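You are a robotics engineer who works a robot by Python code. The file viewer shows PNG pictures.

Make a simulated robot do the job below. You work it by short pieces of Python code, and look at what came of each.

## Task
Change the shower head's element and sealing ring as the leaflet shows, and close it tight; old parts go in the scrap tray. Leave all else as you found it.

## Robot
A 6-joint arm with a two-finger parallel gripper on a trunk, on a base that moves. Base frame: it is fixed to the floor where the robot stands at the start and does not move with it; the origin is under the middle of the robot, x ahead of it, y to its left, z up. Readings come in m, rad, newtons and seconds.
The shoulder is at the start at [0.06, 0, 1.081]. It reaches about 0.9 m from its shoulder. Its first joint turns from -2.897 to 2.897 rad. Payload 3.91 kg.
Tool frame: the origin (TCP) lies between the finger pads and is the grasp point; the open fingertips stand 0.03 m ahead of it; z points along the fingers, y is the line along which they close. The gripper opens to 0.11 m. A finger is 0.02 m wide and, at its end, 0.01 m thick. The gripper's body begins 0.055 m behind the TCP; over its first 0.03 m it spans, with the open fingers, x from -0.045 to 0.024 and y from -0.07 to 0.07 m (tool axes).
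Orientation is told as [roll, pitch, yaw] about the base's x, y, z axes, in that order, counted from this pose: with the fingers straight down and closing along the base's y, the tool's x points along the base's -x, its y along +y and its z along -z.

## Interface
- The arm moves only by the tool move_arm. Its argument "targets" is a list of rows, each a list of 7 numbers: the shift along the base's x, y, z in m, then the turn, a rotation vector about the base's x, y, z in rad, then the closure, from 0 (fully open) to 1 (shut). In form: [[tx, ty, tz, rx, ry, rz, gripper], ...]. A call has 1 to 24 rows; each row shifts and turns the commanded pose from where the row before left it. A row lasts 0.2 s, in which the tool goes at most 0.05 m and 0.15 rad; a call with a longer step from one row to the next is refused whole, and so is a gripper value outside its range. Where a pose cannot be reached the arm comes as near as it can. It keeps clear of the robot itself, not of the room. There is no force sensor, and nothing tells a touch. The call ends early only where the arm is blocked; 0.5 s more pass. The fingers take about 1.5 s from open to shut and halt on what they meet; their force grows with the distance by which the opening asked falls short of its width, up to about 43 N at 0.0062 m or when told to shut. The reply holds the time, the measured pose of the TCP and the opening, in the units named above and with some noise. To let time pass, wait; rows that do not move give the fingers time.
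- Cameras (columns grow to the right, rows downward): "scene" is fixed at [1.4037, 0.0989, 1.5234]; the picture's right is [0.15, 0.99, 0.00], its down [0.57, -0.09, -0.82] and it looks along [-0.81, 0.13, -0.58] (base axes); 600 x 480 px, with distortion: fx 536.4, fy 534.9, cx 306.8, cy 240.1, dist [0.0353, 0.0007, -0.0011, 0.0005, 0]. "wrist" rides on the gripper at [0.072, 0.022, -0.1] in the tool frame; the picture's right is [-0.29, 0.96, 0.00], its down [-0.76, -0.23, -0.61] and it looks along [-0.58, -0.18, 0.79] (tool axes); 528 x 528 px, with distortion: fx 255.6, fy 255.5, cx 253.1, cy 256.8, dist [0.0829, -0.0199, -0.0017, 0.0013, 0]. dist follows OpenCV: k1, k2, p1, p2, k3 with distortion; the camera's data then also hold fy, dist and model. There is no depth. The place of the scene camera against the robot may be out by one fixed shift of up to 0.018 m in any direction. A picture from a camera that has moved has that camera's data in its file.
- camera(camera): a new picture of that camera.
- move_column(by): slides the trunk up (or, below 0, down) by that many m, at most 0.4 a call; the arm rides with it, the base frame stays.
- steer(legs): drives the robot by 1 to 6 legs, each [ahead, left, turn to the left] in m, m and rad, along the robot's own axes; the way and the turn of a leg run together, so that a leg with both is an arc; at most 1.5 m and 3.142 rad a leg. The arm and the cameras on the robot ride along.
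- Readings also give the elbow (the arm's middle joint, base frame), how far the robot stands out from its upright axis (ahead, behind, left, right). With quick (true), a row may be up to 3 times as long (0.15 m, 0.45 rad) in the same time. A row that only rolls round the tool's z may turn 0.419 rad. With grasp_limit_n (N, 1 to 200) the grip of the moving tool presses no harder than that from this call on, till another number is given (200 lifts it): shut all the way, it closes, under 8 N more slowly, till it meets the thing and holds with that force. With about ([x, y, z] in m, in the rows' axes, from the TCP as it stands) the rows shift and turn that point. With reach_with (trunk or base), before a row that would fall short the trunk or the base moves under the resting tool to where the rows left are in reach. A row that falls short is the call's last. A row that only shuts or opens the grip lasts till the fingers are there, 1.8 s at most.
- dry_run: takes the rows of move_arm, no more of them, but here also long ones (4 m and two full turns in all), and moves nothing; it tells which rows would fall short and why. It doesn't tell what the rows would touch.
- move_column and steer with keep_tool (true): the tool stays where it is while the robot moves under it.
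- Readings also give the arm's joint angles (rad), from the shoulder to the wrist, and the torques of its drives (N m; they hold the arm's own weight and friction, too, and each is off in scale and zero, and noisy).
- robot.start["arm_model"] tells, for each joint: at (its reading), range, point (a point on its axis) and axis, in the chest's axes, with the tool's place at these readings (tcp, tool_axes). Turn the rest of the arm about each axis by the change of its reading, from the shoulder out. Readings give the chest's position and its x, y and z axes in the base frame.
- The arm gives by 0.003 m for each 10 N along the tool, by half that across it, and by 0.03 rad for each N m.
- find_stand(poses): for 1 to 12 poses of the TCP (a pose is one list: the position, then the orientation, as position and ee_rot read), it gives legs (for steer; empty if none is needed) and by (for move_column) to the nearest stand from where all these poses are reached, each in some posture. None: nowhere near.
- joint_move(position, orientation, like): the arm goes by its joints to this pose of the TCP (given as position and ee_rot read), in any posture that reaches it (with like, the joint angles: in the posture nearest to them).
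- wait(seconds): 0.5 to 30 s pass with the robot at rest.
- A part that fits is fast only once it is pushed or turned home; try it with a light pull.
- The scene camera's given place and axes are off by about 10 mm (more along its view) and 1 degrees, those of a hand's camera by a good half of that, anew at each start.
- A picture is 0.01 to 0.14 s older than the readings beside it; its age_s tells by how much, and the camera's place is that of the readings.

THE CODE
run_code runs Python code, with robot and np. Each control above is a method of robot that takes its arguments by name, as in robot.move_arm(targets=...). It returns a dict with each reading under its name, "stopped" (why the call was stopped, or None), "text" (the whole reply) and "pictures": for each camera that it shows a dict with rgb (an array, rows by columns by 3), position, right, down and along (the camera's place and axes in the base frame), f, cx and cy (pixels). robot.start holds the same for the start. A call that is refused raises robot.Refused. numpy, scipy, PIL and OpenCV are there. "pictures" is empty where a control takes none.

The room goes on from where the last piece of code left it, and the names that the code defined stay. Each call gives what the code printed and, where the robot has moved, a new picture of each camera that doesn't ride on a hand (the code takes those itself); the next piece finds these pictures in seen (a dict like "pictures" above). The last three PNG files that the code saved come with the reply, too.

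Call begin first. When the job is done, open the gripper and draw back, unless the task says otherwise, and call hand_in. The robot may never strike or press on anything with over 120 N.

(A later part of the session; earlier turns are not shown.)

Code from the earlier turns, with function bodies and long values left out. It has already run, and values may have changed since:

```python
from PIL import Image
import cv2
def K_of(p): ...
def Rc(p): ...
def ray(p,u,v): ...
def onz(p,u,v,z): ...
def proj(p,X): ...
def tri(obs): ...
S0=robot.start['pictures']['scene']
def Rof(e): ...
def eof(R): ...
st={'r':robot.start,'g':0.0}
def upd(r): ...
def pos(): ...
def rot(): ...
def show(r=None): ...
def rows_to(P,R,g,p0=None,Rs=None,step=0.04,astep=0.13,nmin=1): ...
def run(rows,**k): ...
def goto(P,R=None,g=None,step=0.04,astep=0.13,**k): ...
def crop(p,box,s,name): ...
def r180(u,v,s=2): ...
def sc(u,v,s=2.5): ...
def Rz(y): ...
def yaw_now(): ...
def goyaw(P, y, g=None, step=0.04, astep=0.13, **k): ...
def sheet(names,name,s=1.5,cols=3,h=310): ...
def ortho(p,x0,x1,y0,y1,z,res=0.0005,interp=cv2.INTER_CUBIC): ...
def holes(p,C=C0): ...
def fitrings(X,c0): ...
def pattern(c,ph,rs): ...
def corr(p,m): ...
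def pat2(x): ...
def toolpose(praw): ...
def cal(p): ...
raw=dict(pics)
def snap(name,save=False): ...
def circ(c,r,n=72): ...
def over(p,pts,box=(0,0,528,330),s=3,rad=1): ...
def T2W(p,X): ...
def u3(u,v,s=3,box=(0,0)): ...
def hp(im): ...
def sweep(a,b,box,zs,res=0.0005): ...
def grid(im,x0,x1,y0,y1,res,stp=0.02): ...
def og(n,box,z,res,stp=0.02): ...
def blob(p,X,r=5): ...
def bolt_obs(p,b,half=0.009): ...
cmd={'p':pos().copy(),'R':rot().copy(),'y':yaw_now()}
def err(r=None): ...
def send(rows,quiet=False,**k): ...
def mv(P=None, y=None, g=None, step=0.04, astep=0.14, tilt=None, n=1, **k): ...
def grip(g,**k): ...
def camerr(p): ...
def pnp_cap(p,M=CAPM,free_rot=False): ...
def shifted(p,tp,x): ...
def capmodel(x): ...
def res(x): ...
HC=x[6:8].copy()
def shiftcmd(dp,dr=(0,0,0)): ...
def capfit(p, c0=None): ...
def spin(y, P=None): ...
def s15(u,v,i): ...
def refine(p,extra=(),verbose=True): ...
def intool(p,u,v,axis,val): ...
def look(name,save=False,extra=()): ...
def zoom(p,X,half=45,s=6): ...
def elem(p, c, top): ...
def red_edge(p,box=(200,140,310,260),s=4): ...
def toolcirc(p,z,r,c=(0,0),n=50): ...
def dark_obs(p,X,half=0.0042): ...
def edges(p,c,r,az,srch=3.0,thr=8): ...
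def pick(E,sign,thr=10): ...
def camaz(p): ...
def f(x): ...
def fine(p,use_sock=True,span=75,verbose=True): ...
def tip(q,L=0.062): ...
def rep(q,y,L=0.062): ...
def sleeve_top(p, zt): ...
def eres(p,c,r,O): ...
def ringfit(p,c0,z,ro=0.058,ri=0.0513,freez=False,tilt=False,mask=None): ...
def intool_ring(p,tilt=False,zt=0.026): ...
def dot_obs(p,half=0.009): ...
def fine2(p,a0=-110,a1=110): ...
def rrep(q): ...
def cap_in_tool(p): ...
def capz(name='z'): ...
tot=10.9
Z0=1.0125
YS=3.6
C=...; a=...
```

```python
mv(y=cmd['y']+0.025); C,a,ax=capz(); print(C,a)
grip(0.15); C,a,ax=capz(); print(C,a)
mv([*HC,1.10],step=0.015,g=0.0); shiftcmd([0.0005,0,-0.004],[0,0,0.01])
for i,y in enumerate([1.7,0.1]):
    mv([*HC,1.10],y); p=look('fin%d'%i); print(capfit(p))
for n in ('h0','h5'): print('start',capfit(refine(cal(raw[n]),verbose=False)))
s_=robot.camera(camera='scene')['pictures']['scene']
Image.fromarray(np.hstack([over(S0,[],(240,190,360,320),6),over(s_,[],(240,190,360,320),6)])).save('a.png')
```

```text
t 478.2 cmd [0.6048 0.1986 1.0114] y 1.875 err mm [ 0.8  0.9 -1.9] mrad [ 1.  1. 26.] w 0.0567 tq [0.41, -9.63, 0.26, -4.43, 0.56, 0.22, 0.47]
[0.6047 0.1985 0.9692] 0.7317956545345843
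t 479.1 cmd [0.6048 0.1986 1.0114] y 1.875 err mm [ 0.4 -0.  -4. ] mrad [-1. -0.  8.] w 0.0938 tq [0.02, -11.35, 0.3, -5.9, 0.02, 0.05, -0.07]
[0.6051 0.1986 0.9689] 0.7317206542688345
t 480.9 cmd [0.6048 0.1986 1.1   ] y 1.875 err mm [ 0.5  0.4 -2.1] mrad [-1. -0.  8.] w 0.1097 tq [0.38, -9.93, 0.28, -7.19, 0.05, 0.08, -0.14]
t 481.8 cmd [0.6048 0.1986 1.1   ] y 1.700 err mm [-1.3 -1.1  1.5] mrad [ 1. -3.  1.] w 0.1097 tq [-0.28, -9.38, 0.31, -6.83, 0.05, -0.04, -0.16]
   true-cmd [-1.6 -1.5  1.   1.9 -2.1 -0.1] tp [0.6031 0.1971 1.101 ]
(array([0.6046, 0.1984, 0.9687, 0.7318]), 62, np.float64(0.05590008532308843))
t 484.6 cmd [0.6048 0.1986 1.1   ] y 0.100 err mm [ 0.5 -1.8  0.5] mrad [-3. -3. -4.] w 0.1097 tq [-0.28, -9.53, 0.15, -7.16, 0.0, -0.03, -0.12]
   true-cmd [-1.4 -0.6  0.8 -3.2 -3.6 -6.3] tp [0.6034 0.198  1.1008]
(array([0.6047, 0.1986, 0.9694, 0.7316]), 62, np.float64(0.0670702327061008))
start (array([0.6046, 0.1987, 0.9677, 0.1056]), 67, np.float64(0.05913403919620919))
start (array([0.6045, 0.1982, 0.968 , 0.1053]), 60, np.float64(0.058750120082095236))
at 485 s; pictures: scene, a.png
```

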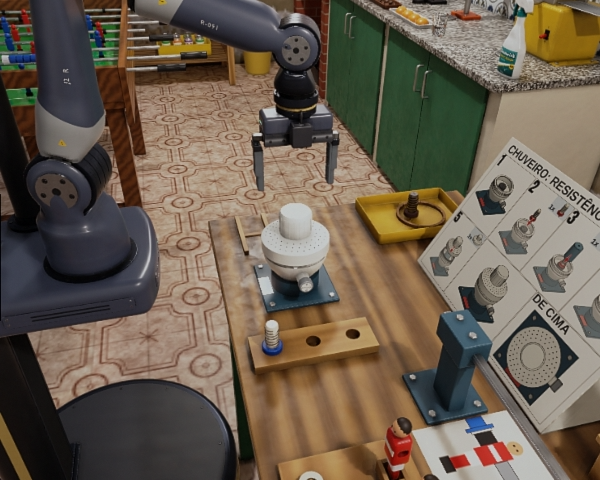

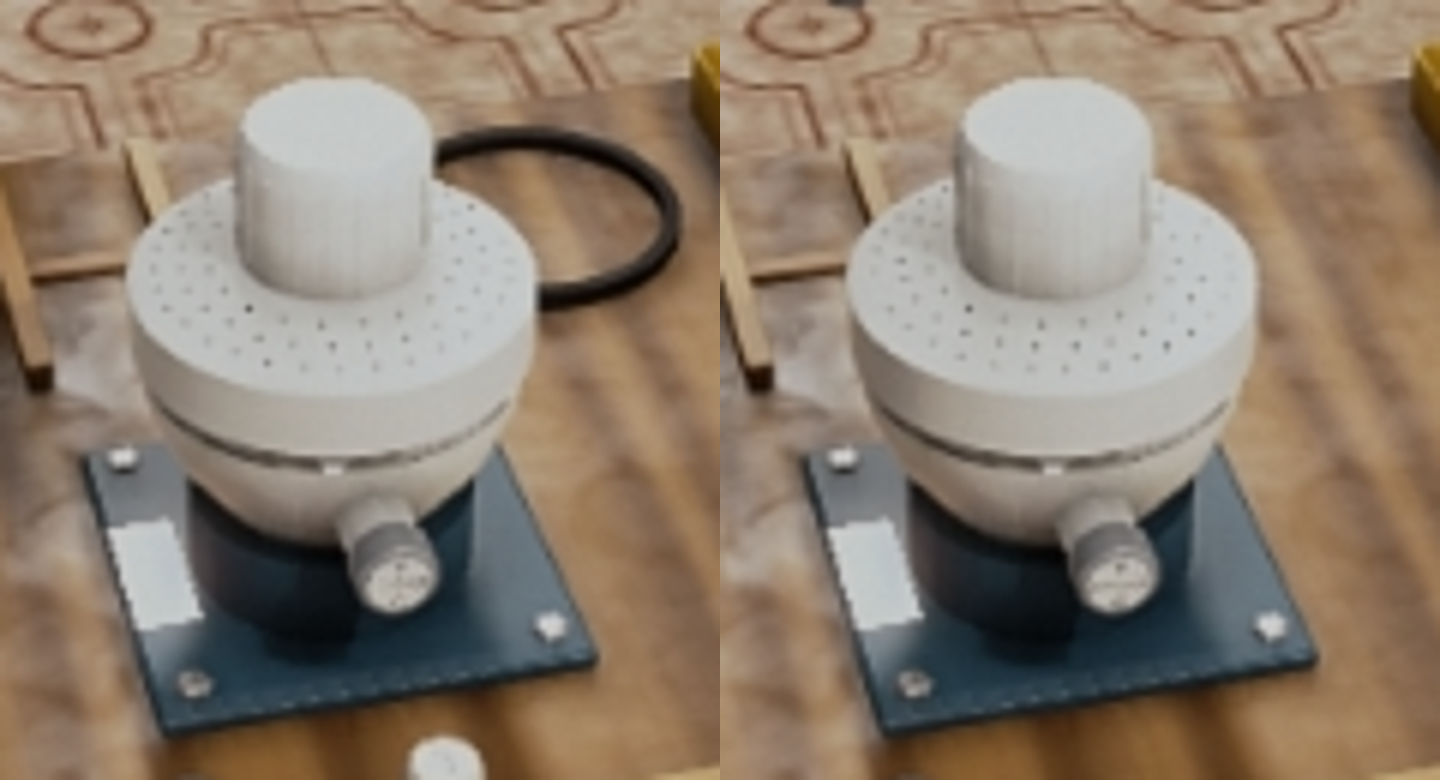

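```python
mv([0.55,0.25,1.20],1.9); p=snap('fin2')
Image.fromarray(p['rgb'][:330]).rotate(180).resize((1584,990),Image.BICUBIC).save('b.png')
mv([0.52,0.05,1.25],1.69,0.0)
ims=[robot.camera(camera='scene')['pictures']['scene']['rgb'].astype(float) for i in range(3)]; now=np.mean(ims,0)
a=S0['rgb'].astype('f4').mean(2); b=now.mean(2).astype('f4')
for nm,(x0,y0,x1,y1) in dict(knob=(275,198,315,212),skirt=(270,250,322,272),plate=(255,295,345,314),tray=(352,190,392,245),rack=(245,350,385,378),blue=(258,318,287,358)).items():
    W=np.eye(2,3,dtype='f4'); W[:,2]=(x0,y0); _,W=cv2.findTransformECC(a[y0:y1,x0:x1].copy(),b,W,cv2.MOTION_TRANSLATION,(3,100,1e-6),None,1); print(nm,'shift px',(W[:,2]-(x0,y0)).round(2))
d=np.abs(now*S0['rgb'].mean()/now.mean()-S0['rgb']).max(2)
Image.fromarray(np.hstack([S0['rgb'],now.astype('u1'),np.repeat(np.clip(d*3,0,255).astype('u1')[...,None],3,2)])).save('a.png'); show()
```

```text
t 487.6 cmd [0.55 0.25 1.2 ] y 1.900 err mm [-0.7  0.6  1.6] mrad [-3. -2. -1.] w 0.1097 tq [-0.18, -11.78, 0.24, -7.94, 0.03, 0.08, -0.08]
t 489.8 cmd [0.52 0.05 1.25] y 1.690 err mm [ 1.1 -1.7 -0.1] mrad [-4. -6. -1.] w 0.1097 tq [-0.17, -1.55, 0.29, -8.04, 0.04, -0.02, -0.07]
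knob shift px [ 0.01 -0.02]
skirt shift px [0.1  0.01]
plate shift px [0.01 0.02]
tray shift px [ 0.04 -0.  ]
rack shift px [-0.02 -0.03]
blue shift px [ 0.03 -0.01]
t 489.8 pos [0.5211, 0.0483, 1.2499] rot [-0.005, 0.005, 1.689] w 0.1097 q [0.007, -0.215, 0.0, 1.625, -0.005, 1.738, -0.009] tq [-0.17, -1.55, 0.29, -8.04, 0.04, -0.02, -0.07] stop None
at 490 s; pictures: scene, b.png, a.png
```

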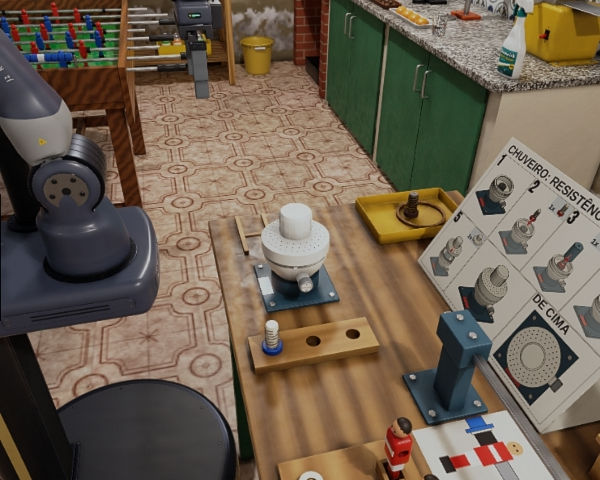

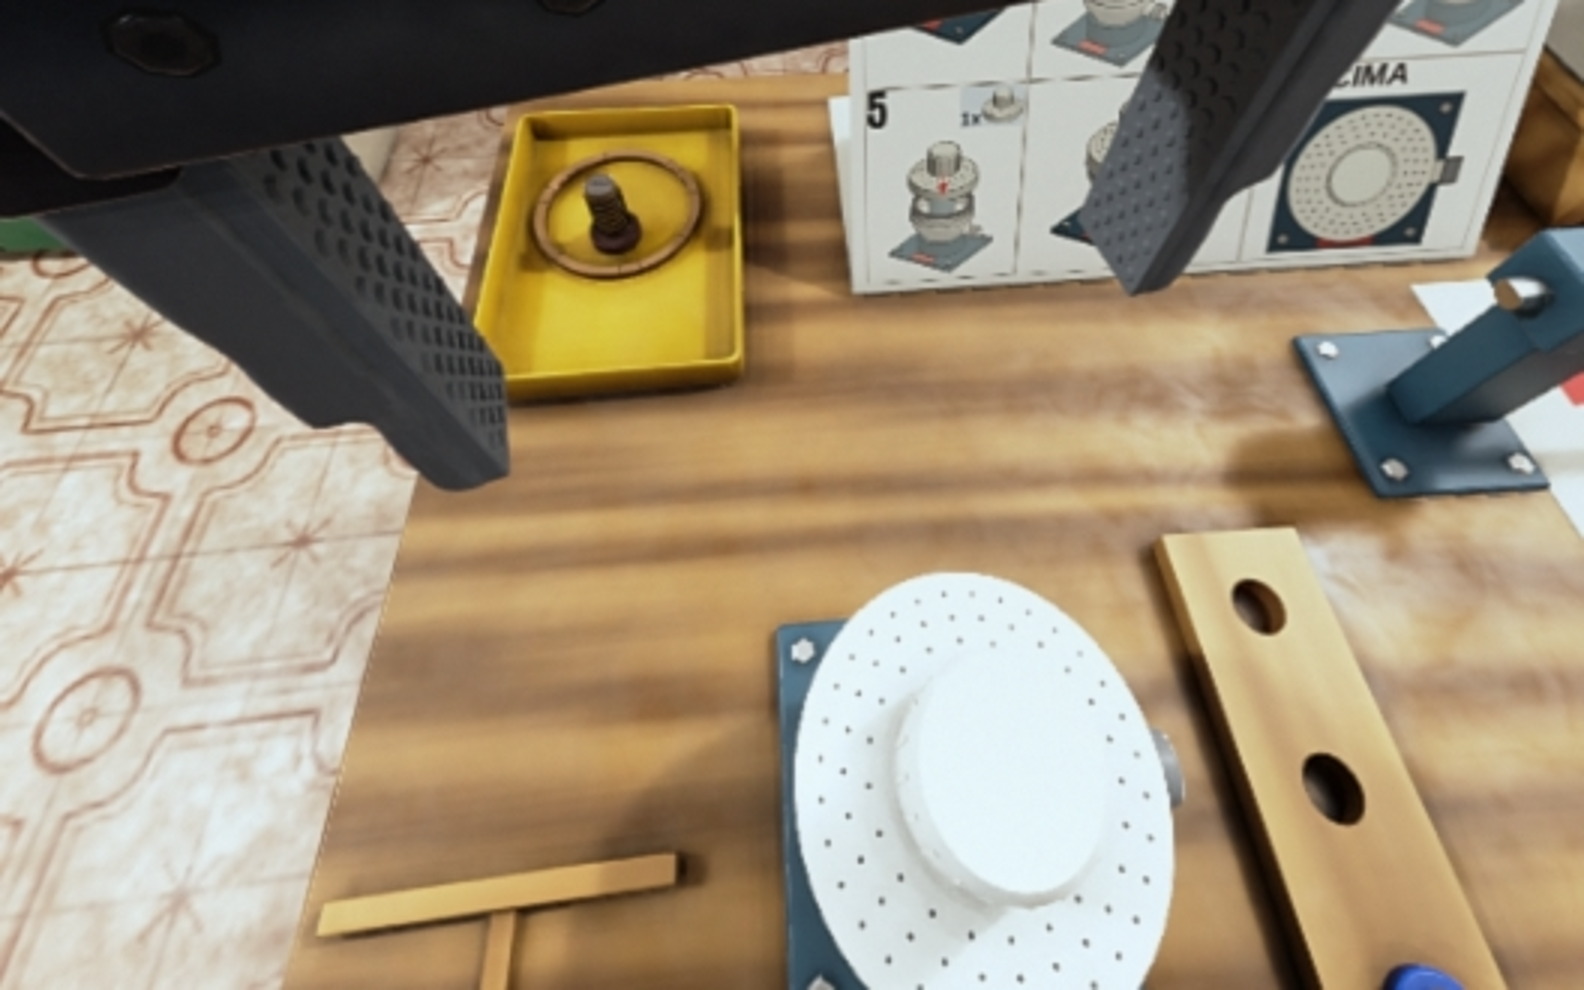

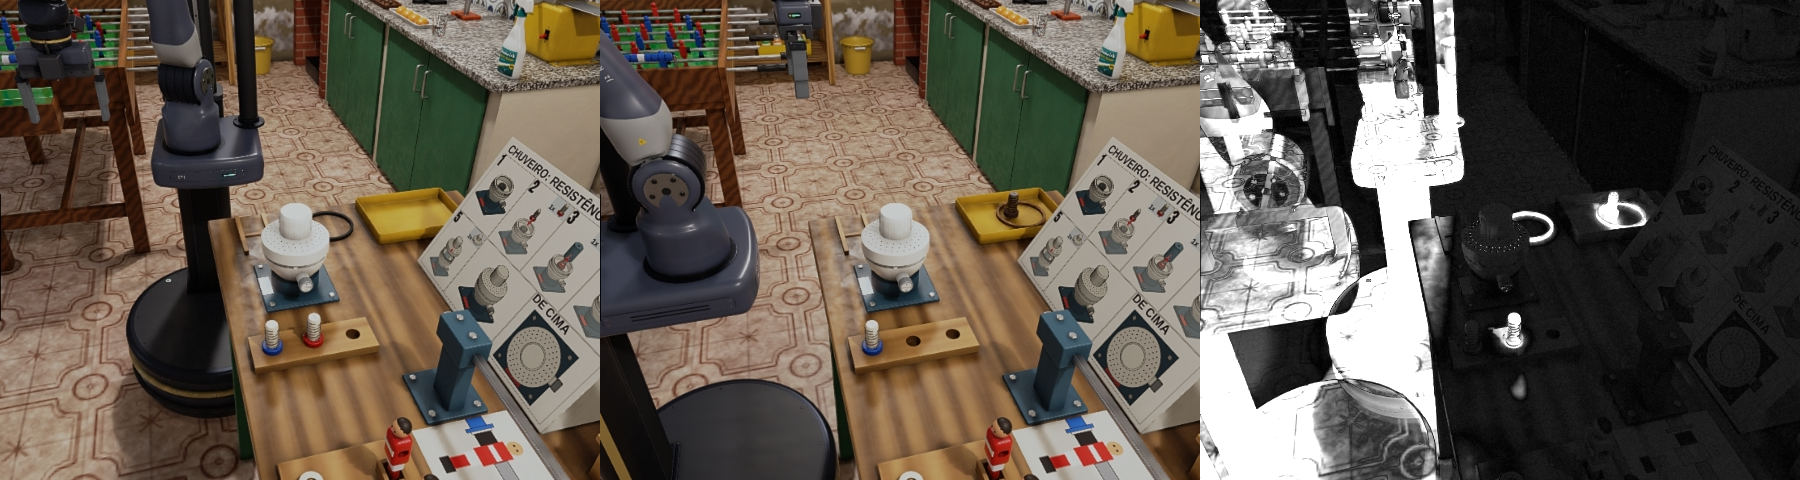

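Request:
hand_in()

```text
Handed in.
```

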